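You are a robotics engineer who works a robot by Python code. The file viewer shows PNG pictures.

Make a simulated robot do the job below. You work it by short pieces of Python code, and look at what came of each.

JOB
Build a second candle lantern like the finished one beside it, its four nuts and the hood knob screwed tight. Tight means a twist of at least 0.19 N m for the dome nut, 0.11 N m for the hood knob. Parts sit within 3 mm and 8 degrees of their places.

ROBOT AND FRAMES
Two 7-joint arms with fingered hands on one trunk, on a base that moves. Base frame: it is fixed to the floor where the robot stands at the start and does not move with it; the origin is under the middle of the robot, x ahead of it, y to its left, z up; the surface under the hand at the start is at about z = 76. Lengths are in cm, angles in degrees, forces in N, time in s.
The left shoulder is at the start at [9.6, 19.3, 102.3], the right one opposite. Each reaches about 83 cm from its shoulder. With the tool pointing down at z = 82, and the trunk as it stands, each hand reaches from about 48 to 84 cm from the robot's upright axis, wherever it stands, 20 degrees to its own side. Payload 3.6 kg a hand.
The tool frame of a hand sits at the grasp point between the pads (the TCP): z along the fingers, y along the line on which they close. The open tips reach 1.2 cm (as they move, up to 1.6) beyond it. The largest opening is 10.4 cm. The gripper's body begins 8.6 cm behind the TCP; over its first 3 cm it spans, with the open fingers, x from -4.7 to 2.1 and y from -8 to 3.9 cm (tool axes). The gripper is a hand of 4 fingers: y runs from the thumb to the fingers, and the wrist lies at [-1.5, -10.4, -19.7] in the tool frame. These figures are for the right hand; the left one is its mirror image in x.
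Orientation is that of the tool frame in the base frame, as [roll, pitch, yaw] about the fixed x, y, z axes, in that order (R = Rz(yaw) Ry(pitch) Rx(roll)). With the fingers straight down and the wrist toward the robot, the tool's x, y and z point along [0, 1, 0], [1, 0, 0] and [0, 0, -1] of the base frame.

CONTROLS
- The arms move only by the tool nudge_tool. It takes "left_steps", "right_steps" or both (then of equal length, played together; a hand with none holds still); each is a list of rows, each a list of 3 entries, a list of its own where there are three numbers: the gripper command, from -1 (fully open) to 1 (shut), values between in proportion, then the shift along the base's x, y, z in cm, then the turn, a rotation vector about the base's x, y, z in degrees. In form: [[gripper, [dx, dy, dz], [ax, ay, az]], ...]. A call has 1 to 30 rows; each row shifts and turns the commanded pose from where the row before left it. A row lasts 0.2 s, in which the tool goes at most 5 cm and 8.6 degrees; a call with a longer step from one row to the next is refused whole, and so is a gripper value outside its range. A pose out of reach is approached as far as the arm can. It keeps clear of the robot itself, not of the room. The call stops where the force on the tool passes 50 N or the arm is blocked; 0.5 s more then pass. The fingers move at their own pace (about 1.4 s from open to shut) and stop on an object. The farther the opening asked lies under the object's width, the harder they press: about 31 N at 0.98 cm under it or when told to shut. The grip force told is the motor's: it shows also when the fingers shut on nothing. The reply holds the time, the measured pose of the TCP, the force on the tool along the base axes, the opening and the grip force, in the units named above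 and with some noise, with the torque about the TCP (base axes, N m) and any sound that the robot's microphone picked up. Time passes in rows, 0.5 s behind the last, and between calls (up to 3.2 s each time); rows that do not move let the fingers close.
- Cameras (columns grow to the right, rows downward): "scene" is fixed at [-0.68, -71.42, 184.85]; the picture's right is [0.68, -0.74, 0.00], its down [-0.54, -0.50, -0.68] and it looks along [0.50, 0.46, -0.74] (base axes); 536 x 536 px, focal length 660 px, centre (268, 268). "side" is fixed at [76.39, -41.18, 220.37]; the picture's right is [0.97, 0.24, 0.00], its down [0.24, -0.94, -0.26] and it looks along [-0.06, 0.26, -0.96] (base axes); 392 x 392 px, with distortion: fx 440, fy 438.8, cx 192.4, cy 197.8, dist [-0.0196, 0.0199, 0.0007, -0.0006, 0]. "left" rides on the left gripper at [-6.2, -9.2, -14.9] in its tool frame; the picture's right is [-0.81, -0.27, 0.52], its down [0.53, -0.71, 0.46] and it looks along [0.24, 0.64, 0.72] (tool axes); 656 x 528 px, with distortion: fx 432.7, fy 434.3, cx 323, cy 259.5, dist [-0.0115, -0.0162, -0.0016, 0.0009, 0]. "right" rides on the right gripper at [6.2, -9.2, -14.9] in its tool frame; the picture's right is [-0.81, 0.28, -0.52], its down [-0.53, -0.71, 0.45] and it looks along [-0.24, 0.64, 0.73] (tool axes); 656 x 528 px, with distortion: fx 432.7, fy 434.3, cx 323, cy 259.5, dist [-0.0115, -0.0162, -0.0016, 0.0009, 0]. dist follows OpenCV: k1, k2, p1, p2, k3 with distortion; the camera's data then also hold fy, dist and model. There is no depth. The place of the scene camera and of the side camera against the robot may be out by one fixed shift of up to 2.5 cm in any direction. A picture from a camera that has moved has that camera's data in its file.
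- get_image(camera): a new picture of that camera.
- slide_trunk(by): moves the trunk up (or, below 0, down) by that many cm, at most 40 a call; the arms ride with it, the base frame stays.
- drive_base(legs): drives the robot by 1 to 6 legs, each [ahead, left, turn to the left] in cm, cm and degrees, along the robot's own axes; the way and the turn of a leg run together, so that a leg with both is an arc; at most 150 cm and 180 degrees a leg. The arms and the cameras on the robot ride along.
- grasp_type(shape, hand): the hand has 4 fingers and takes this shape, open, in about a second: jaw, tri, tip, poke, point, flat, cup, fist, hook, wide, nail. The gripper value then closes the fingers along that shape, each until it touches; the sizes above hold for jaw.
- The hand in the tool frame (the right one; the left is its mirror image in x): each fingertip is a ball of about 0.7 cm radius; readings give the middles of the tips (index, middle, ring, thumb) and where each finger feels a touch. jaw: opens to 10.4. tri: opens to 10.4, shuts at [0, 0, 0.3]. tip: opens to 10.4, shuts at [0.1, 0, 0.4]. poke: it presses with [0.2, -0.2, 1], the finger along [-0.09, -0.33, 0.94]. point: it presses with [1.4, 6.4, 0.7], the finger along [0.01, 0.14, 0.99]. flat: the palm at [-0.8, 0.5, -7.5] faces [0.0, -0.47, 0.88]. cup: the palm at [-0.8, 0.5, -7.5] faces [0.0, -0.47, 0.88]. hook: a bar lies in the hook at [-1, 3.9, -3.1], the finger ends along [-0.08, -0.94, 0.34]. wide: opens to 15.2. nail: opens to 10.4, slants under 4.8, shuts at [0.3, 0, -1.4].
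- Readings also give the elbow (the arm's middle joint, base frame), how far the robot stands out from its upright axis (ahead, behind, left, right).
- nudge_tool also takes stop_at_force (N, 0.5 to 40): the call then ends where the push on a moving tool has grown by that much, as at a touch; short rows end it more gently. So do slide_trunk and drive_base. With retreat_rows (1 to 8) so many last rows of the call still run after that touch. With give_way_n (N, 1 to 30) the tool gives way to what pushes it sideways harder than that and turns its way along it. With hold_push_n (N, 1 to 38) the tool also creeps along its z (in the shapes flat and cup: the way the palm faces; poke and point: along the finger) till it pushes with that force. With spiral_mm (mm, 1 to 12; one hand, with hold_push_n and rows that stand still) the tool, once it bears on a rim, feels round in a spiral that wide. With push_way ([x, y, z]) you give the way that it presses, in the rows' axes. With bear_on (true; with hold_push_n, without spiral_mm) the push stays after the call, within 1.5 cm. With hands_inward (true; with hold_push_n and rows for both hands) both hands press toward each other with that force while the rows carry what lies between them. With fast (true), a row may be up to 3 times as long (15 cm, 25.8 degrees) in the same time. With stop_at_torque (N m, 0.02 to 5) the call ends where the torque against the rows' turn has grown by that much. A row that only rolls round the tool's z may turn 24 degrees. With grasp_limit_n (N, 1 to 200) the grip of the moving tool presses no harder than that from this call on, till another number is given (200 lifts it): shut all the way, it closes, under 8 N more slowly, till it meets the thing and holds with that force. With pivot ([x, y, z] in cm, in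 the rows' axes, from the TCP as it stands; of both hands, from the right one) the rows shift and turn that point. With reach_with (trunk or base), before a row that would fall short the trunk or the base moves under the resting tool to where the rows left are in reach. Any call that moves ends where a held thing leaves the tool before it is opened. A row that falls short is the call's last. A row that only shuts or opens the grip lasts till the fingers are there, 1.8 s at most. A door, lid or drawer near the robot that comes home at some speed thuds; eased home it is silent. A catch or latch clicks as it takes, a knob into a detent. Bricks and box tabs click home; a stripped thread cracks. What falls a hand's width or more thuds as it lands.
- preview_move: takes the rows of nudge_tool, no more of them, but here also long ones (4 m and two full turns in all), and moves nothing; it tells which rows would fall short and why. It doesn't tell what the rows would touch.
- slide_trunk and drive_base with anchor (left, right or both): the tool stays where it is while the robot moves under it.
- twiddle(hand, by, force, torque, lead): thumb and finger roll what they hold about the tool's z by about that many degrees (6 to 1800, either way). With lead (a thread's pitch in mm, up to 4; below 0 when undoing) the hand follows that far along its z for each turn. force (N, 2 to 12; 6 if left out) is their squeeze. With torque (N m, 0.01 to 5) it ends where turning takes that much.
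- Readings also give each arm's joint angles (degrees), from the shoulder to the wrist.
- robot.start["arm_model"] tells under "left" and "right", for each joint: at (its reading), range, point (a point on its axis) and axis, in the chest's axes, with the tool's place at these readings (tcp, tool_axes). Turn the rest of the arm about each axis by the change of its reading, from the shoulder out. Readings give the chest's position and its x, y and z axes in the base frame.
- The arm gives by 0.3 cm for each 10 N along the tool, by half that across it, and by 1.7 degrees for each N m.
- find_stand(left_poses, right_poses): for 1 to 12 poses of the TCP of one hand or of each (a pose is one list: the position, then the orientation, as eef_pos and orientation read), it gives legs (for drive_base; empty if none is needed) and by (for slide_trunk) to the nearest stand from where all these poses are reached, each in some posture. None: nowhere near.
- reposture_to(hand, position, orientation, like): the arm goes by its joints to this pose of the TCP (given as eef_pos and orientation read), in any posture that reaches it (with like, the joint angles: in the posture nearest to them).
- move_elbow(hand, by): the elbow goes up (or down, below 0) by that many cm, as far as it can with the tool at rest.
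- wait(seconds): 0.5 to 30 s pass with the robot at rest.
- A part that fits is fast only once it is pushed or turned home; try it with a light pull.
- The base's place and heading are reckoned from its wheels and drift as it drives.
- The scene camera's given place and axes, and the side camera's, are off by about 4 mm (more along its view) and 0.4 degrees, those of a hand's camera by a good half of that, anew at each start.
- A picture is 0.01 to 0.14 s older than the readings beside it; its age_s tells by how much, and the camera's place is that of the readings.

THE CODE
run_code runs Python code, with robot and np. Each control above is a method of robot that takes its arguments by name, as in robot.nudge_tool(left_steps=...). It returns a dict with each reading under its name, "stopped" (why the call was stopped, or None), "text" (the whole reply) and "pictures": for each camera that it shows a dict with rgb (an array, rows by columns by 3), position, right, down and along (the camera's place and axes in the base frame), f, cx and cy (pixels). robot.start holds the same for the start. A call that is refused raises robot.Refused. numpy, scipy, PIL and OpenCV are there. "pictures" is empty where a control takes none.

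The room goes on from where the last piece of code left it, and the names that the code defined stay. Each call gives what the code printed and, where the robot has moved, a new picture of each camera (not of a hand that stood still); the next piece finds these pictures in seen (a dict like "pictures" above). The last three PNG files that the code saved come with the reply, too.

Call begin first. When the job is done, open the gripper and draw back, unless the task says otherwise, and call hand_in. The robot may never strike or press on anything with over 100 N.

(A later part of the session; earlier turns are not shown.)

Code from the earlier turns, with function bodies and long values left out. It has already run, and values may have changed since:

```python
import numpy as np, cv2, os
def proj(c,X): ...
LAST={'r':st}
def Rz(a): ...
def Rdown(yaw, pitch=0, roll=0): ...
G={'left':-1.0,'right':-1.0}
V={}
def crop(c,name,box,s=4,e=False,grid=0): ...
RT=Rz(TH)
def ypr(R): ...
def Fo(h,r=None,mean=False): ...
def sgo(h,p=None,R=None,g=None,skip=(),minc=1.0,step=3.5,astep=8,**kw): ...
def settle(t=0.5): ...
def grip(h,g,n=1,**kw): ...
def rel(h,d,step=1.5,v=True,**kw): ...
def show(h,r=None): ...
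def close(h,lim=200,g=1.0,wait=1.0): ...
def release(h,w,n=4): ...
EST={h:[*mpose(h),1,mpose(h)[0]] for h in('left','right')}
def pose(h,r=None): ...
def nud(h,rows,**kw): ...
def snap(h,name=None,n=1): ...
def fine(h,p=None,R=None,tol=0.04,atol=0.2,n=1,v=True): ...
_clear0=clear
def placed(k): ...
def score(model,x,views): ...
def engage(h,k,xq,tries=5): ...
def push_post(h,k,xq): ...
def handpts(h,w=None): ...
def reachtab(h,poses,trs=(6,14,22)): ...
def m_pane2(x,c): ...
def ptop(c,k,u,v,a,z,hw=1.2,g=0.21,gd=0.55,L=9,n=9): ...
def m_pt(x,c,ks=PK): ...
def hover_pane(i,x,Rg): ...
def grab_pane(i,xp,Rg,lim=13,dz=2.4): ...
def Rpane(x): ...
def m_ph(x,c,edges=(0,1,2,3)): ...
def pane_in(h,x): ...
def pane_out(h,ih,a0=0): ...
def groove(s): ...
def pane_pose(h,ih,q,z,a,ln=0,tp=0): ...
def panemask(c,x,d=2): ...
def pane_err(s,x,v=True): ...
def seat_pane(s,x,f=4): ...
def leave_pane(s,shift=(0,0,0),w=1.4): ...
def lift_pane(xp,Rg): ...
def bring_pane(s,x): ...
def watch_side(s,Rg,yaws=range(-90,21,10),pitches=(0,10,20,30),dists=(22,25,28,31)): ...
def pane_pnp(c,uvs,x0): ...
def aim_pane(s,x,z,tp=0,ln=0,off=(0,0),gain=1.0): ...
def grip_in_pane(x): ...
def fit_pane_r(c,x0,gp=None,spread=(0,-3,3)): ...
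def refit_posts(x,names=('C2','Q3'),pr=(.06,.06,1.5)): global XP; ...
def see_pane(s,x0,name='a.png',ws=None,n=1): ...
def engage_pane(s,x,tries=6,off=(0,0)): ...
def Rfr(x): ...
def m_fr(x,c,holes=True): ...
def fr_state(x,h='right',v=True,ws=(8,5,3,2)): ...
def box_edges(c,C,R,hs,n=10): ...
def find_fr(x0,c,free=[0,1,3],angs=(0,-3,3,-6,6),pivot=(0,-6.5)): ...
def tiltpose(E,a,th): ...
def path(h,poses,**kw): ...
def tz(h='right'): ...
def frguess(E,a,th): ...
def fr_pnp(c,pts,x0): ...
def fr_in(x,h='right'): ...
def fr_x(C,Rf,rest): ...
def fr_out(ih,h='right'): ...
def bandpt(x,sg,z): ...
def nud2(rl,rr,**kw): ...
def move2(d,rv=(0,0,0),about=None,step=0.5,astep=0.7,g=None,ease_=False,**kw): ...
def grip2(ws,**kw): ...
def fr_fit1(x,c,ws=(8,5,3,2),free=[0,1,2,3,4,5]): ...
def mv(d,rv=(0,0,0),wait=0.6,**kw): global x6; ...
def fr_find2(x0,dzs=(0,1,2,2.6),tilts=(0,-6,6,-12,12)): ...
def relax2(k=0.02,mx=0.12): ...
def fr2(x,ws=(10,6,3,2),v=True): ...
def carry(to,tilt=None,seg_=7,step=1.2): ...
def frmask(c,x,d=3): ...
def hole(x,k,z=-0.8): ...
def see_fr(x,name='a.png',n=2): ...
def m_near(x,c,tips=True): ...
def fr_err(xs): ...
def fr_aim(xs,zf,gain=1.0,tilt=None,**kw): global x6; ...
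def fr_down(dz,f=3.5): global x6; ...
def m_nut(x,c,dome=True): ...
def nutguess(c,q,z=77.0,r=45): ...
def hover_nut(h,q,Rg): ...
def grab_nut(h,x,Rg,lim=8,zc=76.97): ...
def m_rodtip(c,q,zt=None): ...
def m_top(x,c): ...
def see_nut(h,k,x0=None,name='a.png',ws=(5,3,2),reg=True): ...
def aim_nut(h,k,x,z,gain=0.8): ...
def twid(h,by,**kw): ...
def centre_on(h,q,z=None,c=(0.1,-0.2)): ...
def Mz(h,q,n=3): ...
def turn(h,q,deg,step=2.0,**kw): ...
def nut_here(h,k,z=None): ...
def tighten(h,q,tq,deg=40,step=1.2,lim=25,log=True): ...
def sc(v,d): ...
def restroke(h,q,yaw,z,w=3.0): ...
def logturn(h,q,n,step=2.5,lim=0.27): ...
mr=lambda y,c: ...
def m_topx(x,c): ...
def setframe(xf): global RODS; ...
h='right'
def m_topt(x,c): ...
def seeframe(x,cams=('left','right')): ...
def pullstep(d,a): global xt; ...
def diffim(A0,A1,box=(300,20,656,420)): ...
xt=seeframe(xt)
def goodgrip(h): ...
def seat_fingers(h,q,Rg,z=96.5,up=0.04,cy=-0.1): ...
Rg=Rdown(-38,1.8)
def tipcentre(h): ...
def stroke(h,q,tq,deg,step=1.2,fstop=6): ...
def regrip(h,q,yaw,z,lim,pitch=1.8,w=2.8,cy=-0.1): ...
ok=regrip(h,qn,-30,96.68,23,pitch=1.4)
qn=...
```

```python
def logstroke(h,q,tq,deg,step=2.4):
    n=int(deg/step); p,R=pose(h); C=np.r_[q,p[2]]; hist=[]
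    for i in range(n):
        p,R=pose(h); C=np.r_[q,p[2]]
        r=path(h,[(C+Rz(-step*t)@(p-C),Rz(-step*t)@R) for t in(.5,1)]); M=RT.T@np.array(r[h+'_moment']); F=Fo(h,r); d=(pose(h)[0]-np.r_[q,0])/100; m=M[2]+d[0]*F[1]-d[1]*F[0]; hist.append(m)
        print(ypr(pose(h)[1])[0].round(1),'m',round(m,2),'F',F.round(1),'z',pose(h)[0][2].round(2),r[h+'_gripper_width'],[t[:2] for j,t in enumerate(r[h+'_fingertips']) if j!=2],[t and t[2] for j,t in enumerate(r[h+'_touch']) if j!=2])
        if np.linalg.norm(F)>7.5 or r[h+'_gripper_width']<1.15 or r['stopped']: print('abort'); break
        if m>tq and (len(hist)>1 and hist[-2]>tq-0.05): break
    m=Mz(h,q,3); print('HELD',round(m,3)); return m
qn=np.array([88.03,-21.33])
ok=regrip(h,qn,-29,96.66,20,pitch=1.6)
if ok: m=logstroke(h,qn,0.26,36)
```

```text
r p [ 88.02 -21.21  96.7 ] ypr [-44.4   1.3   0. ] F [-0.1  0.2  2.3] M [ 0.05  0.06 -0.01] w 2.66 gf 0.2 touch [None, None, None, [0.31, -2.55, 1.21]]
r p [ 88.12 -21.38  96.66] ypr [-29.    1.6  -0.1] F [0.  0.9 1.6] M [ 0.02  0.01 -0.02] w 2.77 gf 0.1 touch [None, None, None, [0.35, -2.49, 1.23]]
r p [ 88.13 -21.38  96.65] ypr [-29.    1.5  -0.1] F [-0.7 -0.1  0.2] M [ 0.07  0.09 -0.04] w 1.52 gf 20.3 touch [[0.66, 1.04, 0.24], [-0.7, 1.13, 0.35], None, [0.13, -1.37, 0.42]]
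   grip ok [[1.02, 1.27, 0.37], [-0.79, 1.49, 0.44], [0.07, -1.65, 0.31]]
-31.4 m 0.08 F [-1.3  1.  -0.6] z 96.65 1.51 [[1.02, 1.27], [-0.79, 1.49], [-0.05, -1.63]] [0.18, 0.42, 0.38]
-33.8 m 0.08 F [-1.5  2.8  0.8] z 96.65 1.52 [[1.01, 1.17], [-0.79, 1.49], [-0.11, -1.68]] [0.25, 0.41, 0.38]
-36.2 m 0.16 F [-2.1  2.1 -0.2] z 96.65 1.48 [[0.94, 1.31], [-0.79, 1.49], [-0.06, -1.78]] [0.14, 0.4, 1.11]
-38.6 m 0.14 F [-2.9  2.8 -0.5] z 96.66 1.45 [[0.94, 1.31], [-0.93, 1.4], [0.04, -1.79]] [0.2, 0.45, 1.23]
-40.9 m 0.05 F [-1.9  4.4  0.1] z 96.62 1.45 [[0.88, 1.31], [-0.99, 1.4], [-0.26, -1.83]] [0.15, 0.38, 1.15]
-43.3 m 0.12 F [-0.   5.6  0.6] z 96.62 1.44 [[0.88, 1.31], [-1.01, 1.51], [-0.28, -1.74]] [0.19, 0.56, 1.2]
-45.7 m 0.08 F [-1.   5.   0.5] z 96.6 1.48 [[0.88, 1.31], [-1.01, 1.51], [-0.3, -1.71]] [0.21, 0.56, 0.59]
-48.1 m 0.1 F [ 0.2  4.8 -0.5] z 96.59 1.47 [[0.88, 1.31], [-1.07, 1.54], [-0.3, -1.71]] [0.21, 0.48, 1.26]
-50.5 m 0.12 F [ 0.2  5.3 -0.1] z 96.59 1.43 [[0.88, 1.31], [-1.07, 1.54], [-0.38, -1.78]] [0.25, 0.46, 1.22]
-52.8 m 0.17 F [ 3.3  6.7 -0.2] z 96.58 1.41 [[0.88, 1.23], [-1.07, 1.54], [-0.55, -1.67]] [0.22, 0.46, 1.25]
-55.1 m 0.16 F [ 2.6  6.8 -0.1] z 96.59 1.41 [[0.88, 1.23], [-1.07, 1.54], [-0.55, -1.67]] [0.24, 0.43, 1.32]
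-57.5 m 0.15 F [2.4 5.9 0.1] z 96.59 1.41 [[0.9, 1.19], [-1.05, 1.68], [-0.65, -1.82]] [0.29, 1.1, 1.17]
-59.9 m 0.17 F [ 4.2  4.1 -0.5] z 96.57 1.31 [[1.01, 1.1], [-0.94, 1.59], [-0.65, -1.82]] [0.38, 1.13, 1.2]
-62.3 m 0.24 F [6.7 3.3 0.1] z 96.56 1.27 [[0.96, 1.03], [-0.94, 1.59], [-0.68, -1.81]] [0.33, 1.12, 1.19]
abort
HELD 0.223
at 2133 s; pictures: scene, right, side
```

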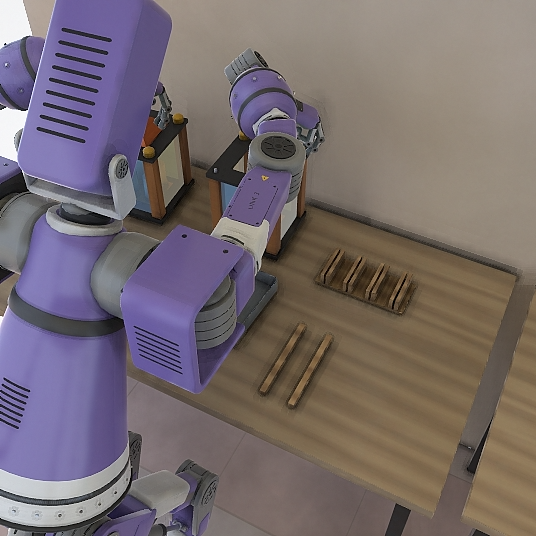

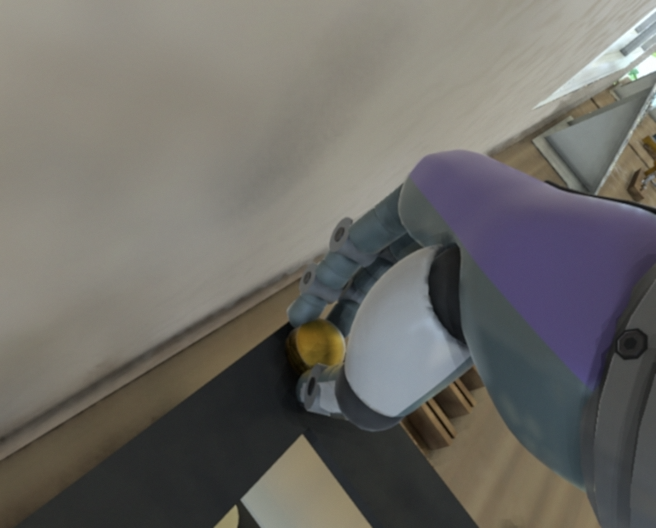

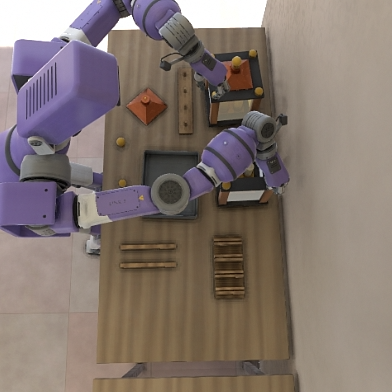

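```python
def logstroke(h,q,tq,deg,step=2.4,kf=0.025,zhold=None):
    n=int(deg/step); hist=[]; F=Fo(h); z0=pose(h)[0][2] if zhold is None else zhold
    for i in range(n):
        p,R=pose(h); C=np.r_[q,p[2]]; e=np.r_[np.clip(F[:2]*kf,-0.1,0.1),np.clip((z0-p[2])*0.5,-0.03,0.03)]
        r=path(h,[(C+Rz(-step*t)@(p-C)+e*t,Rz(-step*t)@R) for t in(.5,1)]); M=RT.T@np.array(r[h+'_moment']); F=Fo(h,r); d=(pose(h)[0]-np.r_[q,0])/100; m=M[2]+d[0]*F[1]-d[1]*F[0]; hist.append(m)
        print(ypr(pose(h)[1])[0].round(1),'m',round(m,2),'F',F.round(1),'z',pose(h)[0][2].round(2),r[h+'_gripper_width'],[t[:2] for j,t in enumerate(r[h+'_fingertips']) if j!=2],[t and t[2] for j,t in enumerate(r[h+'_touch']) if j!=2])
        if np.linalg.norm(F)>7.5 or r[h+'_gripper_width']<1.15 or r['stopped']: print('abort'); break
        if m>tq and (len(hist)>1 and hist[-2]>tq-0.05): break
    m=Mz(h,q,3); print('HELD',round(m,3)); return m
ok=regrip(h,qn,-29,96.78,16,pitch=1.4)
if ok: m=logstroke(h,qn,0.26,36)
```

```text
r p [ 88.21 -21.23  96.61] ypr [-62.2   1.5   0. ] F [ 0.4 -0.1  1.4] M [0.03 0.02 0.  ] w 2.8 gf 0.0 touch [None, None, None, [0.2, -2.62, 1.18]]
r p [ 88.09 -21.4   96.78] ypr [-29.1   1.4  -0. ] F [-0.4  1.7  0. ] M [0.01 0.02 0.02] w 2.74 gf 0.0 
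r p [ 88.07 -21.43  96.79] ypr [-29.3   1.4  -0.1] F [-0.4  0.   0.2] M [-0.02  0.01  0.01] w 1.65 gf 16.2 touch [[0.74, 1.1, 0.31], [-0.6, 1.03, 0.4], None, [-0.11, -1.2, 0.25]]
   grip ok [[0.94, 1.51, 0.43], [-0.96, 1.37, 0.42], [0.02, -1.73, 0.28]]
-31.6 m -0.01 F [-0.8 -0.8 -0.5] z 96.79 1.59 [[0.94, 1.51], [-0.96, 1.37], [-0.19, -1.67]] [0.3, 0.45, 0.25]
-34.0 m -0.01 F [-0.9 -0.4  0.3] z 96.79 1.58 [[0.94, 1.51], [-0.96, 1.37], [-0.19, -1.67]] [0.32, 0.41, 0.33]
-36.4 m 0.05 F [-1.   0.7  0.5] z 96.79 1.56 [[0.94, 1.51], [-0.96, 1.37], [-0.19, -1.67]] [0.29, 0.4, 0.37]
-38.8 m 0.12 F [-0.4  1.2  0.2] z 96.79 1.55 [[0.94, 1.51], [-0.96, 1.37], [-0.19, -1.67]] [0.31, 0.47, 0.29]
-41.1 m 0.14 F [-0.8 -0.7 -1.1] z 96.8 1.55 [[0.94, 1.51], [-0.96, 1.37], [-0.08, -1.74]] [0.24, 0.39, 0.3]
-43.5 m 0.18 F [-0.6  1.1  0.4] z 96.79 1.67 [[1.0, 1.47], [-0.89, 1.31], [-0.13, -1.61]] [0.35, 0.28, 0.24]
-45.9 m 0.19 F [ 2.2  2.1 -0.3] z 96.79 1.74 [[0.9, 1.55], [-1.01, 1.4], [0.22, -1.55]] [0.45, 0.39, 0.25]
-48.3 m 0.17 F [2.6 1.2 2. ] z 96.79 1.64 [[0.9, 1.55], [-0.96, 1.48], [0.15, -1.53]] [0.46, 0.33, 0.38]
-50.7 m 0.1 F [0.8 1.2 2.8] z 96.79 1.6 [[0.9, 1.55], [-0.96, 1.48], [0.02, -1.63]] [0.45, 0.43, 0.28]
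-53.0 m 0.11 F [1.2 0.8 2.4] z 96.79 1.6 [[0.9, 1.55], [-0.96, 1.48], [-0.01, -1.64]] [0.34, 0.42, 0.25]
-55.5 m 0.11 F [-1.9 -0.7  2.8] z 96.79 1.57 [[0.9, 1.55], [-0.96, 1.48], [-0.01, -1.64]] [0.38, 0.38, 0.34]
-57.9 m 0.11 F [ 2.1 -0.3  3.1] z 96.79 1.57 [[0.9, 1.55], [-0.96, 1.48], [-0.01, -1.64]] [0.37, 0.48, 0.26]
-60.2 m 0.09 F [ 0.4 -1.6  2.6] z 96.79 1.62 [[0.9, 1.55], [-0.96, 1.48], [-0.01, -1.55]] [0.3, 0.32, 0.22]
-62.6 m 0.13 F [-1.   0.7  1.4] z 96.8 1.62 [[0.95, 1.45], [-0.89, 1.41], [-0.11, -1.72]] [0.31, 0.32, 0.2]
-64.9 m 0.17 F [-0.6 -0.2 -0.4] z 96.79 1.62 [[0.95, 1.45], [-0.88, 1.41], [-0.14, -1.71]] [0.43, 0.43, 0.32]
HELD 0.137
at 2156 s; pictures: scene, right, side
```

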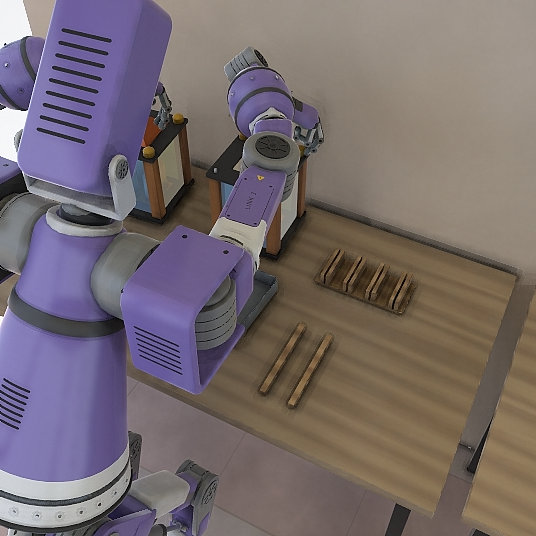

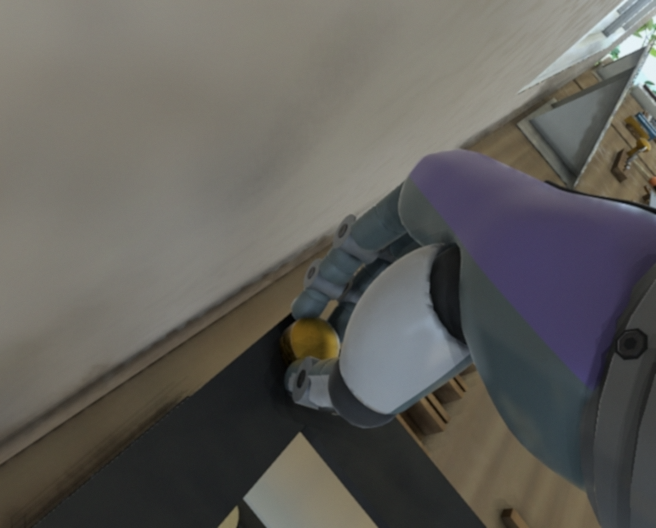

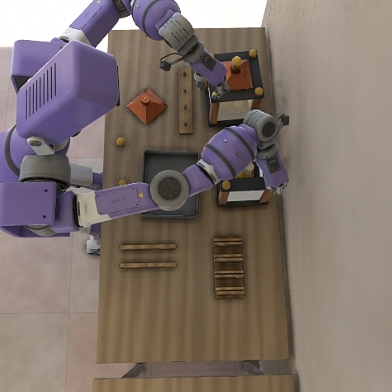

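```python
ok=regrip(h,qn,-29,96.77,25,pitch=1.4)
if ok: m=logstroke(h,qn,0.255,36,step=2.0)
```

```text
r p [ 88.   -21.27  96.77] ypr [-65.    1.6  -0. ] F [ 0.3 -0.3  0. ] M [-0.   -0.01 -0.02] w 2.78 gf 0.1 
r p [ 88.16 -21.39  96.78] ypr [-29.1   1.4  -0. ] F [-0.7 -0.5  0.3] M [ 0.02  0.   -0.03] w 2.78 gf 0.0 
r p [ 88.17 -21.38  96.77] ypr [-29.1   1.5  -0. ] F [-1.9  2.3 -0.1] M [-0.01 -0.01  0.05] w 1.35 gf 25.0 touch [[0.63, 0.94, 0.36], [-0.86, 1.08, 0.4], None, [-0.02, -1.32, 0.41]]
   grip ok [[0.99, 1.19, 0.49], [-1.1, 1.36, 0.37], [-0.03, -1.74, 0.34]]
-31.1 m 0.01 F [-1.2  2.3  2.3] z 96.77 1.34 [[0.99, 1.19], [-1.1, 1.36], [-0.09, -1.69]] [0.39, 0.4, 0.37]
-32.8 m 0.03 F [-1.   2.1  9.9] z 97.31 1.28 [[0.85, 0.91], [-1.04, 1.31], [-0.19, -0.96]] [1.02, 1.11, 0.38]
abort
HELD 0.063
at 2168 s; pictures: scene, right, side
```

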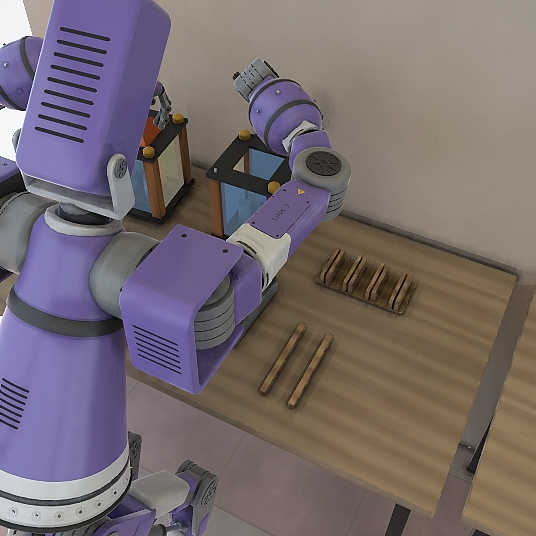

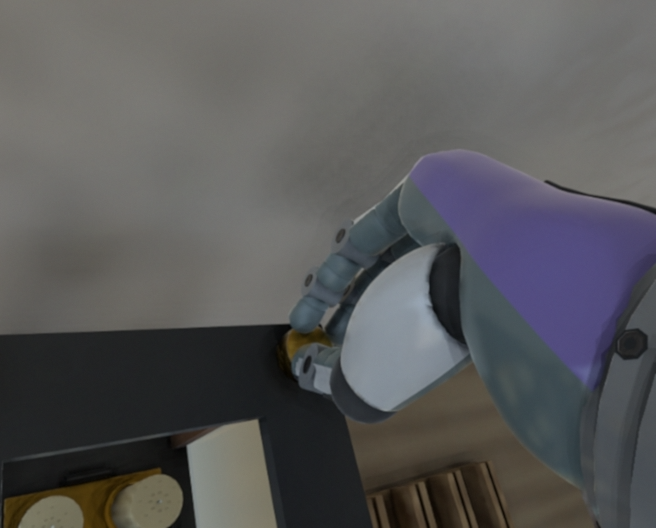

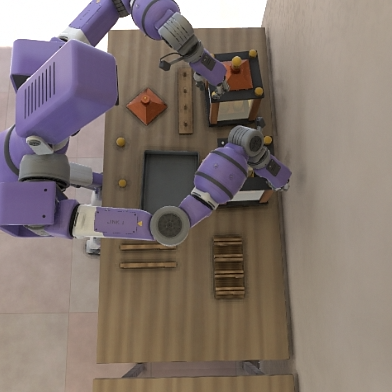

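```python
rel(h,[0,0,0.2],v=False); release(h,2.9); Rg=Rdown(-29,1.7)
seat_fingers(h,qn,Rg,z=96.6,up=0)
print(pose(h)[0])
```

```text
r p [ 88.08 -21.13  97.52] ypr [-32.9   1.5  -0. ] F [ 0.1 -0.2  0.1] M [0.   0.05 0.03] w 2.7 gf 0.2 
   >> stopped in row 9 (right hand): the force on the tool changed by as much as was asked; 
r p [ 88.15 -21.59  96.78] ypr [-29.2   1.5  -0.1] F [-0.8  0.1  0.2] M [0.01 0.01 0.02] w 2.73 gf 0.1 
r p [ 88.15 -21.59  96.78] ypr [-29.2   1.5  -0.1] F [-0.1 -0.2  0.2] M [0.06 0.03 0.  ] w 2.73 gf 0.1 
[ 88.15 -21.59  96.78]
at 2175 s; pictures: scene, right, side
```

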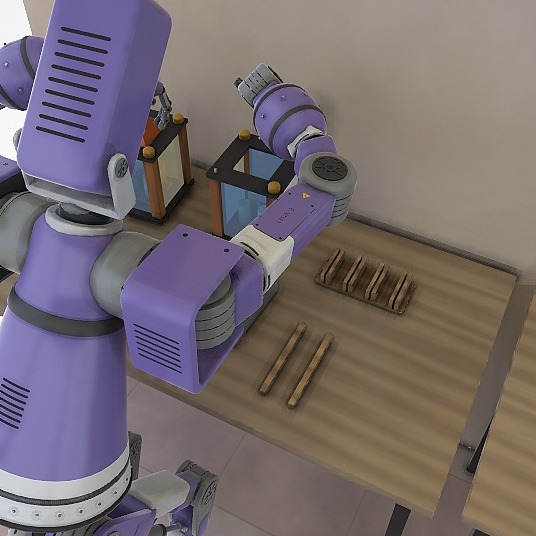

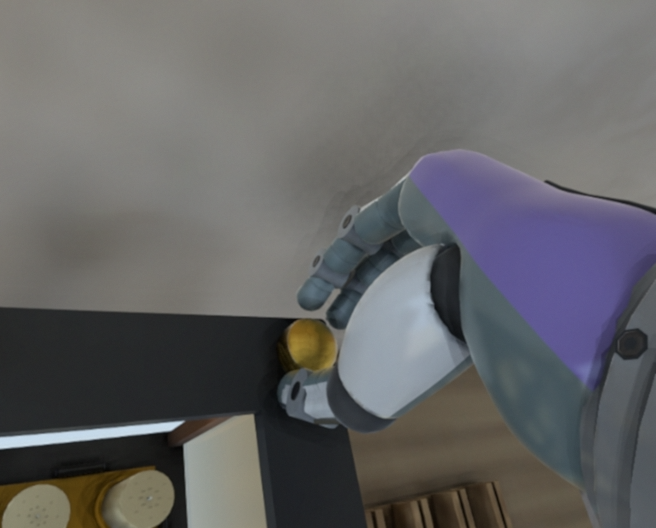

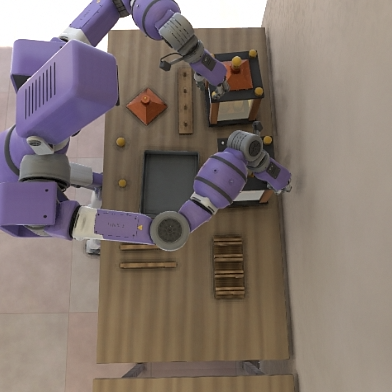

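```python
def avgpose(h,n=4):
    P=[]
    for i in range(n):
        r=settle(0.5); P.append(RT.T@np.array(r[h+'_eef_pos']))
    P=np.array(P); EST[h][0]=P.mean(0); print('   avg',P.mean(0).round(2),'sd',P.std(0).round(2)); return P.mean(0)
def creep(h,n=8,dz=0.035):
    for i in range(n):
        T=LAST['r'].get(h+'_touch')
        if T and any(t is not None for t in T): break
        nud(h,[[G[h],[0,0,-dz],[0,0,0]]])
    show(h)
avgpose(h); p,R=pose(h); fine(h,np.r_[qn,p[2]]-np.r_[(Rg@np.array([0,-0.12,0]))[:2],0],Rg,v=False); creep(h); zt=avgpose(h,3)[2]
close(h,24); ok=goodgrip(h)
if ok: m=logstroke(h,qn,0.255,36,step=2.0,zhold=zt)
```

```text
avg [ 88.15 -21.59  96.78] sd [0. 0. 0.]
r p [ 88.15 -21.35  96.59] ypr [-29.    1.6  -0.1] F [ 0.2 -0.6  1.9] M [0.01 0.06 0.03] w 2.74 gf 0.0 touch [None, None, None, [0.35, -2.56, 1.18]]
   avg [ 88.21 -21.27  96.54] sd [0. 0. 0.]
r p [ 88.18 -21.26  96.55] ypr [-28.9   1.5  -0.1] F [-0.9  2.   0.1] M [0.05 0.12 0.  ] w 1.65 gf 24.2 touch [[0.54, 0.91, 0.17], [-0.8, 1.17, 0.26], None, [0.25, -2.07, 1.14]]
   GRIP BAD [[0.9, 1.18, 0.46], [-0.94, 1.49, 0.48], [0.08, -1.83, 0.34]]
at 2183 s; pictures: scene, right, side
```

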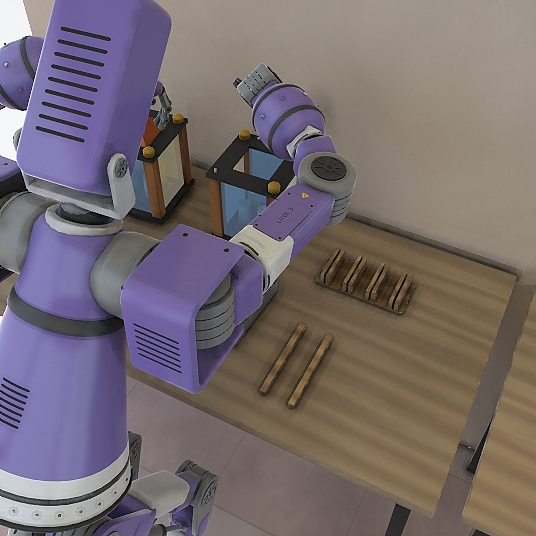

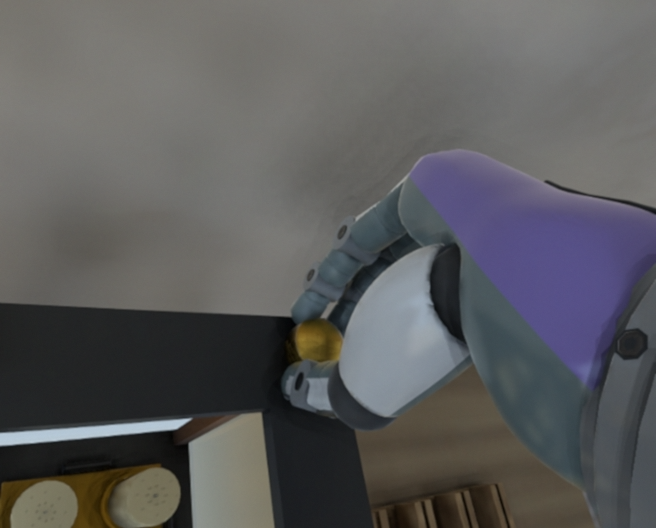

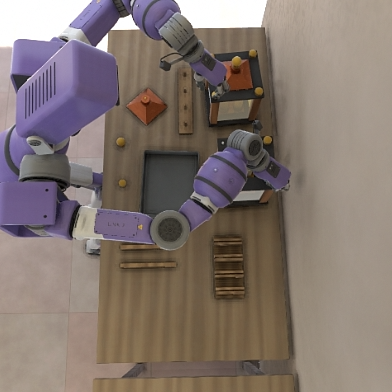

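```python
nud(h,[[G[h],[0,0.03,0.06],[0,0,0]]]); show(h)
def logstroke(h,q,tq,deg,step=2.4,kf=0.025):
    n=int(deg/step); hist=[]; F=Fo(h)
    for i in range(n):
        p,R=pose(h); C=np.r_[q,p[2]]; T=LAST['r'][h+'_touch']; nail=any(t is not None and t[2]>0.9 for t in T)
        e=np.r_[np.clip(F[:2]*kf,-0.1,0.1),0.025 if nail else (-0.025 if F[2]>1.5 else 0)]
        r=path(h,[(C+Rz(-step*t)@(p-C)+e*t,Rz(-step*t)@R) for t in(.5,1)]); M=RT.T@np.array(r[h+'_moment']); F=Fo(h,r); d=(pose(h)[0]-np.r_[q,0])/100; m=M[2]+d[0]*F[1]-d[1]*F[0]; hist.append(m)
        print(ypr(pose(h)[1])[0].round(1),'m',round(m,2),'F',F.round(1),'z',pose(h)[0][2].round(2),r[h+'_gripper_width'],[t[:2] for j,t in enumerate(r[h+'_fingertips']) if j!=2],[t and t[2] for j,t in enumerate(r[h+'_touch']) if j!=2])
        if np.linalg.norm(F)>7.5 or r[h+'_gripper_width']<1.15 or r['stopped']: print('abort'); break
        if m>tq and (len(hist)>1 and hist[-2]>tq-0.05): break
    m=Mz(h,q,3); print('HELD',round(m,3)); return m
m=logstroke(h,tipcentre(h)[1],0.255,36,step=2.0)
```

```text
r p [ 88.18 -21.23  96.61] ypr [-28.9   1.5  -0.1] F [ 0.1  0.2 -0.8] M [0.07 0.1  0.04] w 1.61 gf 23.8 touch [[0.58, 0.87, 0.21], [-0.62, 1.11, 0.2], None, [0.34, -2.04, 1.1]]
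-30.9 m 0.02 F [-1.7  0.8 -1.9] z 96.62 1.51 [[0.9, 1.18], [-0.85, 1.53], [-0.08, -1.84]] [0.2, 0.28, 1.08]
-32.9 m 0.1 F [-1.2 -0.4 -3.9] z 96.67 1.51 [[0.93, 1.2], [-0.9, 1.45], [0.01, -1.78]] [0.22, 0.28, 1.06]
-34.9 m 0.08 F [ 0.5  1.5 -5.7] z 96.69 1.5 [[0.93, 1.2], [-0.9, 1.45], [0.03, -1.8]] [0.19, 0.3, 1.01]
-36.9 m 0.09 F [ 1.8  2.8 -5.7] z 96.67 1.45 [[0.98, 1.05], [-0.94, 1.63], [0.03, -1.8]] [0.26, 0.44, 0.98]
-38.9 m -0.0 F [-0.1  2.4 -5.6] z 96.7 1.25 [[0.87, 1.02], [-0.61, 1.59], [0.12, -1.83]] [0.29, 0.32, 1.3]
-40.8 m 0.03 F [ 1.   1.6 -5.6] z 96.68 1.19 [[0.87, 1.02], [-0.61, 1.59], [0.12, -1.83]] [0.15, 0.33, 1.19]
-42.8 m 0.04 F [-1.3  0.7 -6.3] z 96.69 1.18 [[0.87, 1.02], [-0.61, 1.59], [-0.03, -1.83]] [0.17, 0.44, 1.24]
-44.8 m 0.04 F [ 3.1  2.3 -5.3] z 96.71 1.18 [[0.87, 1.02], [-0.61, 1.59], [-0.12, -1.78]] [0.16, 0.59, 1.15]
-46.8 m 0.01 F [ 0.8  1.7 -5.6] z 96.72 1.17 [[0.99, 0.92], [-0.61, 1.59], [-0.12, -1.78]] [0.19, 0.49, None]
-48.8 m -0.01 F [ 0.4  1.2 -5.7] z 96.7 1.17 [[0.99, 0.92], [-0.61, 1.59], [-0.12, -1.78]] [0.23, 0.42, None]
-50.8 m -0.01 F [ 1.5  0.8 -5.5] z 96.68 1.16 [[0.91, 0.85], [-0.55, 1.57], [-0.02, -1.7]] [0.19, 0.48, None]
-52.8 m -0.06 F [ 3.5  3.3 -5.2] z 96.67 1.13 [[0.93, 0.76], [-0.42, 1.63], [0.11, -1.69]] [0.2, 0.46, None]
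abort
HELD 0.002
at 2194 s; pictures: scene, right, side
```

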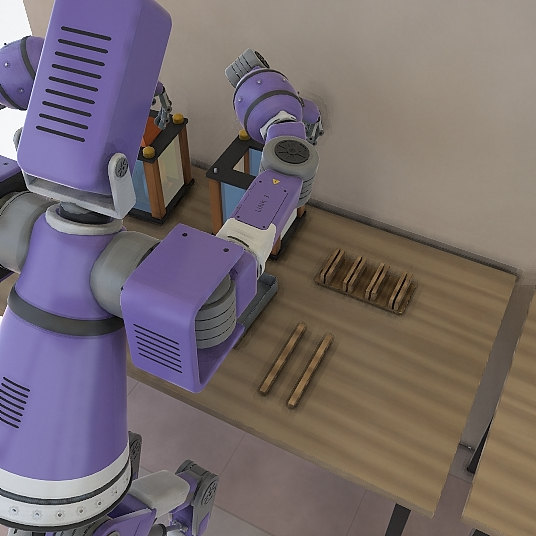

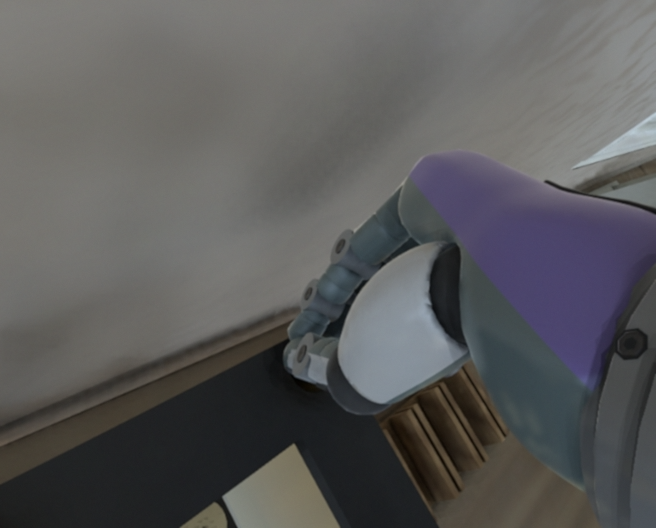

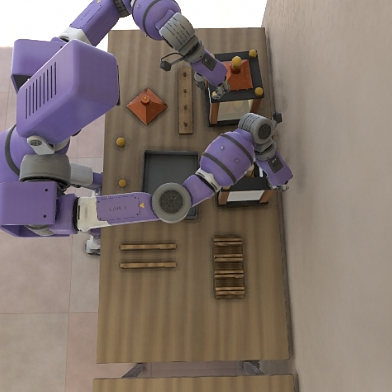

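```python
settle(); show(h); release(h,2.9); rel(h,[0,0,1.5],0.4,stop_at_force=5); 
sgo(h,np.r_[qn,98.6],Rdown(-29,1.7),skip=('rBR',),minc=0.5,step=1,astep=4); settle()
xt=seeframe(xt); q2=nut_here(h,'BR'); print(q2)
c=V['U2']; uv=proj(c,np.r_[q2,96])[0]; crop(snap(h,None,4),'a.png',[uv[0]-45,uv[1]-45,uv[0]+45,uv[1]+45],8,True)
```

```text
r p [ 88.8  -20.91  97.28] ypr [-52.9   1.9   0.3] F [10.8  3.6  2.7] M [-0.07 -0.11  0.03] w 0.57 gf 24.4 touch [None, [-1.01, 1.01, 0.85], None, [0.09, -0.76, 0.57]]
r p [ 88.85 -20.88  97.31] ypr [-52.9   1.9   0.1] F [ 0.2 -0.1  0.1] M [-0.01 -0.02  0.  ] w 2.88 gf 0.0 
r p [ 88.45 -20.99  98.26] ypr [-53.    1.9  -0.2] F [ 0.  -0.2  0.2] M [ 0.   -0.03  0.01] w 2.88 gf 0.1 
r p [ 88.   -21.26  98.61] ypr [-29.    1.7  -0.1] F [ 0.1 -0.  -0.9] M [-0.03 -0.01 -0.03] w 2.88 gf 0.1 
   frame [ 81.16 -14.87  95.25   1.51  -0.04   0.07]
   nut [ 0.05 -0.12] cam shift [ 0.   -0.13 -0.04]
[ 88.21 -21.47]
at 2203 s; pictures: scene, right, side, a.png
```

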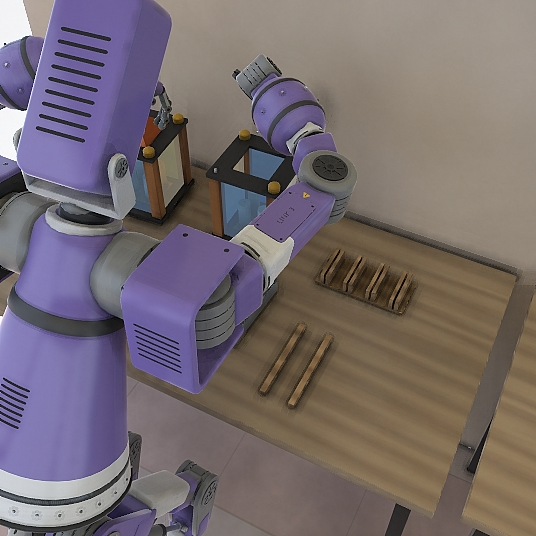

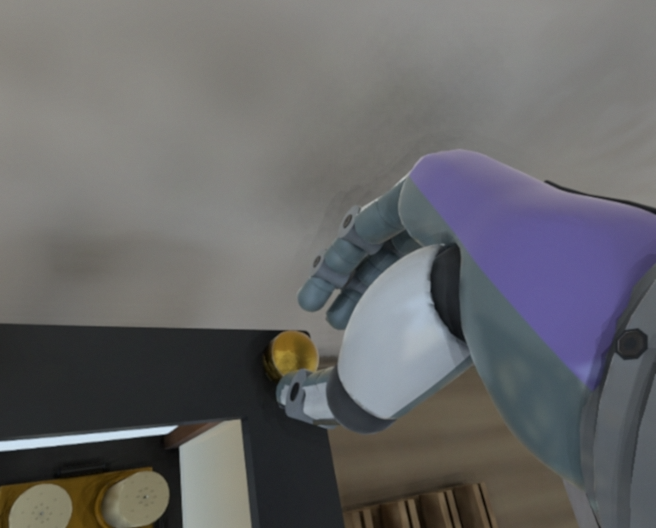

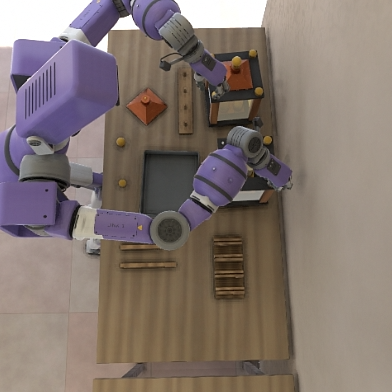

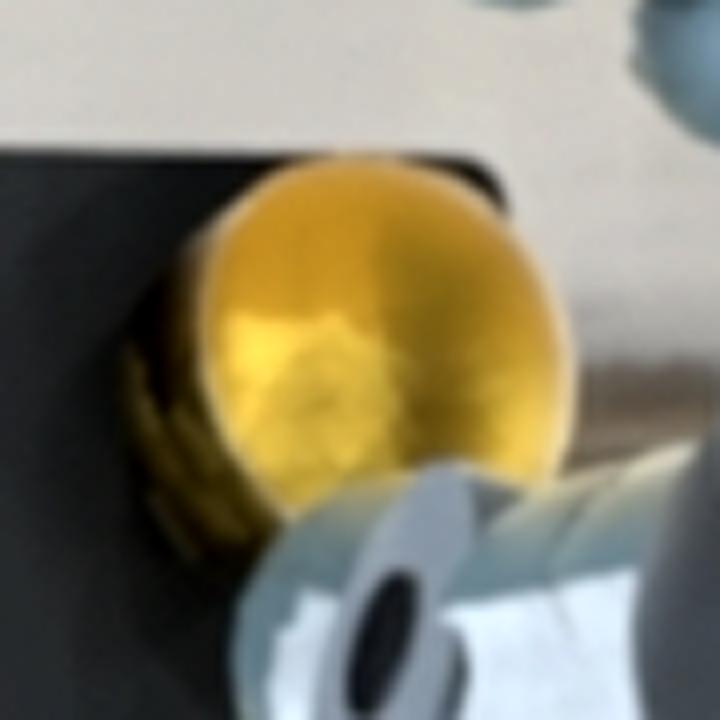

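```python
def settouch(h,q,Rg,cy=-0.1,up=0.05,z0=96.85):
    fine(h,np.r_[q,z0]-np.r_[(Rg@np.array([0,cy,0]))[:2],0],Rg,v=False)
    for i in range(14):
        T=LAST['r'].get(h+'_touch')
        if T and any(t is not None for t in T): break
        nud(h,[[G[h],[0,0,-0.03],[0,0,0]]])
    print('   touch',LAST['r'].get(h+'_touch'),'z',pose(h)[0][2].round(2),'Fz',Fo(h)[2].round(1)); nud(h,[[G[h],[0,0,up],[0,0,0]]])
def quick(h,q,lim,tq,deg,step=1.2,fstop=8):
    grip(h,1.0,grasp_limit_n=lim); show(h)
    T=LAST['r'][h+'_touch']
    if not all(T[i] is not None for i in(0,1,3)) or LAST['r'][h+'_gripper_width']<1.3: print('bad grip'); release(h,2.8); return 0
    y0=ypr(pose(h)[1])[0]; p,R=pose(h); c_,qq=tipcentre(h); q=0.5*(q+qq); C=np.r_[q,p[2]]; n=min(30,int(deg/step)); m0=(RT.T@np.array(LAST['r'][h+'_moment']))[2]
    r=path(h,[(C+Rz(-step*i)@(p-C),Rz(-step*i)@R) for i in range(1,n+1)],stop_at_torque=float(tq-0.5*m0),stop_at_force=fstop); ms=[]
    for i in range(4):
        if i: r=settle(0.5)
        M=RT.T@np.array(r[h+'_moment']); F=Fo(h,r); d=(pose(h)[0]-np.r_[q,0])/100; ms.append(M[2]+d[0]*F[1]-d[1]*F[0])
        if np.linalg.norm(F)>7 or r[h+'_gripper_width']<1.15: break
    print('turned',(ypr(pose(h)[1])[0]-y0).round(1),'c',c_.round(2),'m0',m0.round(2),'ms',np.round(ms,2),'MEAN',np.mean(ms).round(3)); show(h); print([t for i,t in enumerate(r[h+'_fingertips']) if i!=2])
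    release(h,2.8,3); return float(np.mean(ms))
qn=np.array([88.1,-21.38]); Rg=Rdown(-29,1.6)
fine(h,np.r_[qn,97.4],Rg,v=False); settouch(h,qn,Rg); m=quick(h,qn,20.5,0.24,36)
```

```text
touch [None, None, None, [0.39, -2.6, 1.21]] z 96.58 Fz 1.3
r p [ 88.22 -21.39  96.64] ypr [-29.1   1.2   0.3] F [-0.5  0.1  2.5] M [ 0.09  0.1  -0.02] w 1.82 gf 19.8 touch [[0.58, 0.9, 0.2], [-0.71, 1.02, 0.18], None, [0.29, -2.22, 1.21]]
turned -35.9 c [-0.14 -0.16] m0 -0.02 ms [0.16 0.13 0.15 0.11] MEAN 0.134
r p [ 88.26 -21.43  96.64] ypr [-65.    1.3   0.2] F [ 1.5  3.7 -0.1] M [-0.06  0.03  0.1 ] w 1.24 gf 20.3 touch [[0.62, 0.8, 0.2], [-1.12, 1.38, 1.01], None, [-0.6, -2.13, 1.16]]
[[0.91, 1.01, 0.28], [-0.91, 1.6, 0.49], [-0.85, -1.78, 0.21]]
r p [ 88.29 -21.43  96.67] ypr [-65.    1.4   0.2] F [ 0.4 -0.  -0.1] M [-0.01  0.01 -0.01] w 2.88 gf 0.1
at 2221 s; pictures: scene, right, side
```

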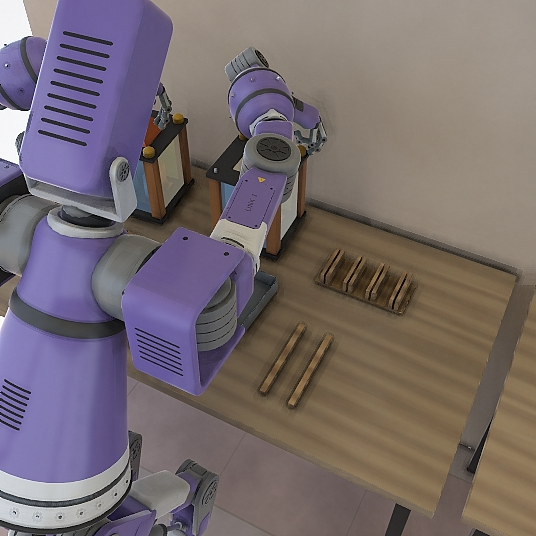

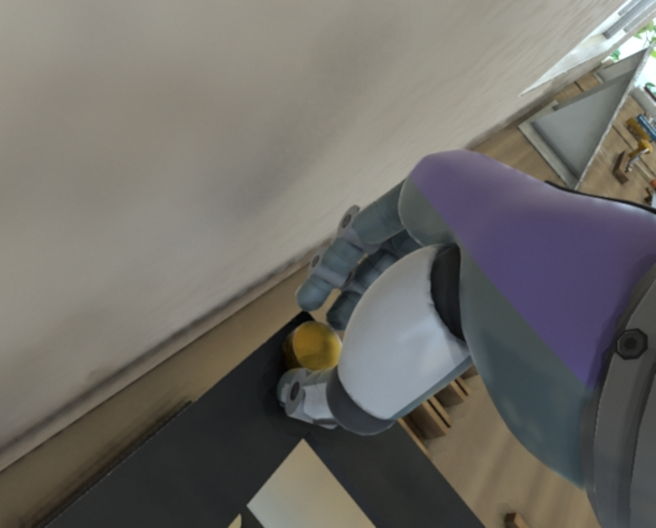

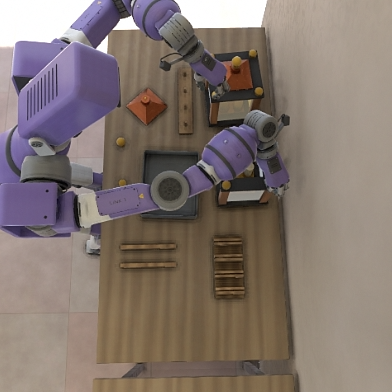

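```python
def again(h,q,yaw,z,pitch=1.2,cy=-0.1):
    rel(h,[0,0,0.35],v=False); turn(h,q,yaw-ypr(pose(h)[1])[0],3.0,stop_at_force=4); Rg=Rdown(yaw,pitch)
    t=np.r_[q,z]-np.r_[(Rg@np.array([0,cy,0]))[:2],0]; fine(h,t+[0,0,0.3],Rg,v=False); fine(h,t,Rg)
again(h,qn,-29,96.74); m=quick(h,qn,20.5,0.24,36)
```

```text
r p [ 88.21 -21.43  96.71] ypr [-28.9   1.2  -0.1] F [ 0.2  0.1 -0.3] M [-0.01  0.01  0.01] w 2.88 gf 0.2 
r p [ 88.2  -21.39  96.72] ypr [-28.9   1.1  -0.1] F [0.3 0.5 0.1] M [0.04 0.04 0.01] w 1.68 gf 20.2 touch [[0.56, 0.92, 0.16], [-0.78, 0.89, 0.24], None, [0.29, -1.86, 0.75]]
   >> stopped in row 18 (right hand): the force on the tool changed by as much as was asked; 
turned -18.8 c [-0.29 -0.26] m0 0.01 ms [0.04 0.03 0.05 0.04] MEAN 0.039
r p [ 88.42 -21.16  96.67] ypr [-47.7   1.3   0.2] F [1.9 2.  0.1] M [0.   0.01 0.03] w 1.41 gf 20.0 touch [[0.49, 0.84, 0.21], [-0.77, 1.11, 0.41], None, [-0.24, -1.34, 0.3]]
[[0.81, 1.02, 0.26], [-1.07, 1.42, 0.4], [-0.18, -1.66, 0.18]]
r p [ 88.3  -21.22  96.63] ypr [-47.7   1.3   0.2] F [-0.5 -0.1  2.1] M [ 0.09  0.03 -0.02] w 2.71 gf 0.1 touch [None, None, None, [0.26, -2.48, 1.18]]
at 2238 s; pictures: scene, right, side
```

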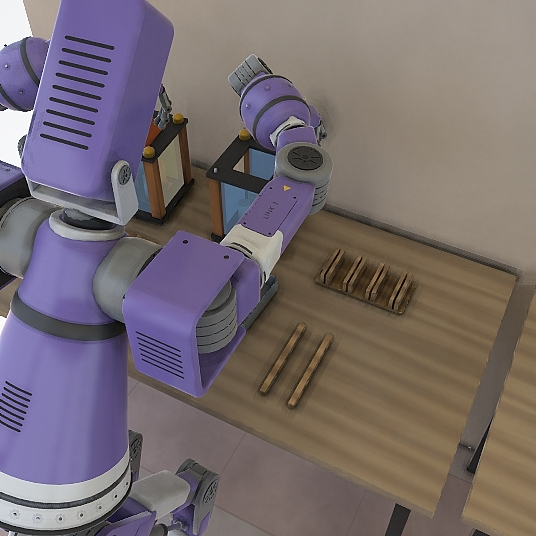

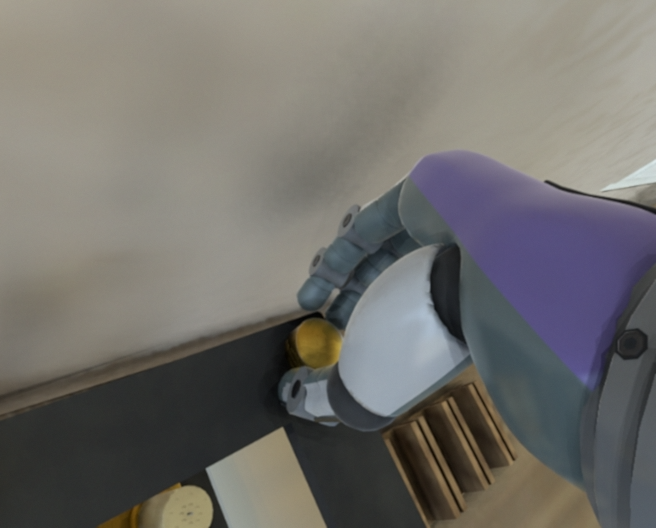

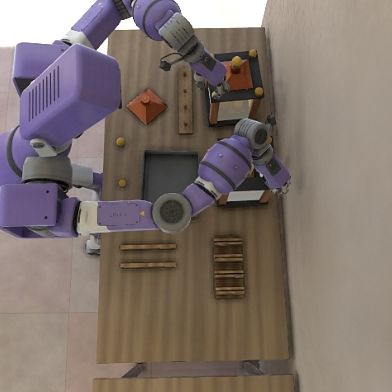

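```python
def logstroke(h,q,tq,deg,step=2.4,kf=0.025,z0=None):
    n=int(deg/step); hist=[]; F=Fo(h); z0=pose(h)[0][2] if z0 is None else z0
    for i in range(n):
        p,R=pose(h); C=np.r_[q,p[2]]; e=np.r_[np.clip(F[:2]*kf,-0.1,0.1),np.clip((z0-p[2])*0.5,-0.03,0.03)]
        r=path(h,[(C+Rz(-step*t)@(p-C)+e*t,Rz(-step*t)@R) for t in(.5,1)]); M=RT.T@np.array(r[h+'_moment']); F=Fo(h,r); d=(pose(h)[0]-np.r_[q,0])/100; m=M[2]+d[0]*F[1]-d[1]*F[0]; hist.append(m)
        print(ypr(pose(h)[1])[0].round(1),'m',round(m,2),'F',F.round(1),'z',pose(h)[0][2].round(2),r[h+'_gripper_width'],[t[:2] for j,t in enumerate(r[h+'_fingertips']) if j!=2],[t and t[2] for j,t in enumerate(r[h+'_touch']) if j!=2])
        if np.linalg.norm(F)>7.5 or r[h+'_gripper_width']<1.15 or r['stopped']: print('abort'); release(h,2.8,3); return 0
        if m>tq-0.02:
            mm=Mz(h,q,3); print('   held',round(mm,3),LAST['r'][h+'_touch'])
            if mm>tq: release(h,2.8,3); return mm
    release(h,2.8,3); return 0
qn=np.array([88.05,-21.36])
again(h,qn,-29,96.78,1.4); grip(h,1.0,grasp_limit_n=19.5); show(h); m=logstroke(h,qn,0.235,36)
```

```text
r p [ 88.18 -21.38  96.77] ypr [-28.9   1.4  -0. ] F [-0.3  0.2 -0.2] M [ 0.03 -0.01  0.02] w 2.71 gf 0.1 
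r p [ 88.2  -21.36  96.74] ypr [-28.8   1.3  -0. ] F [-0.4  0.5  0.4] M [0.01 0.04 0.01] w 1.82 gf 15.8 touch [[0.61, 0.89, 0.24], [-0.71, 1.1, 0.2], None, [-0.03, -1.42, 0.3]]
-31.2 m 0.07 F [-1.2  1.3  0.1] z 96.74 1.52 [[0.77, 1.35], [-0.74, 1.46], [-0.07, -1.64]] [0.18, 0.26, 0.31]
-33.6 m 0.1 F [ 2.8  3.  -0.6] z 96.74 1.47 [[0.77, 1.35], [-0.74, 1.46], [-0.07, -1.64]] [0.23, 0.3, 0.24]
-35.9 m 0.14 F [ 0.9  2.2 -1.6] z 96.72 1.51 [[0.83, 1.28], [-1.08, 1.47], [-0.1, -1.69]] [0.26, 0.25, 0.27]
-38.2 m 0.19 F [-0.5  1.2 -5.7] z 96.69 1.5 [[0.83, 1.28], [-1.08, 1.47], [-0.1, -1.69]] [0.22, 0.32, 0.21]
-40.6 m 0.21 F [ 1.3  1.5 -4.5] z 96.71 1.49 [[0.89, 1.19], [-1.08, 1.47], [-0.31, -1.64]] [0.18, 0.44, 0.15]
-42.9 m 0.15 F [ 1.3  1.8 -5.4] z 96.7 1.45 [[0.91, 1.17], [-0.89, 1.54], [0.14, -1.65]] [0.21, 0.4, 0.19]
-45.3 m 0.17 F [ 0.2  1.7 -4.3] z 96.7 1.44 [[0.91, 1.17], [-0.87, 1.63], [-0.04, -1.52]] [0.22, 0.37, 0.15]
-47.7 m 0.17 F [ 2.  -0.7 -3.8] z 96.71 1.41 [[0.91, 1.17], [-0.76, 1.62], [-0.08, -1.55]] [0.22, 0.36, 0.12]
-50.1 m 0.15 F [ 2.5  0.9 -5.5] z 96.73 1.42 [[0.91, 1.17], [-0.76, 1.62], [-0.08, -1.55]] [0.29, 0.43, 0.18]
-52.4 m 0.11 F [ 1.3  1.4 -4.4] z 96.73 1.41 [[0.93, 1.02], [-0.76, 1.62], [-0.08, -1.55]] [0.28, 0.45, 0.21]
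-55.1 m 0.11 F [10.7  0.3 -0.2] z 97.14 1.46 [[0.75, 0.76], [-0.92, 1.2], [0.86, -0.36]] [None, 0.68, 0.47]
abort
r p [ 88.93 -21.31  97.25] ypr [-55.1   1.7   0.3] F [ 0.3 -0.2  0.3] M [0.01 0.02 0.03] w 3.03 gf 0.0
at 2255 s; pictures: scene, right, side
```

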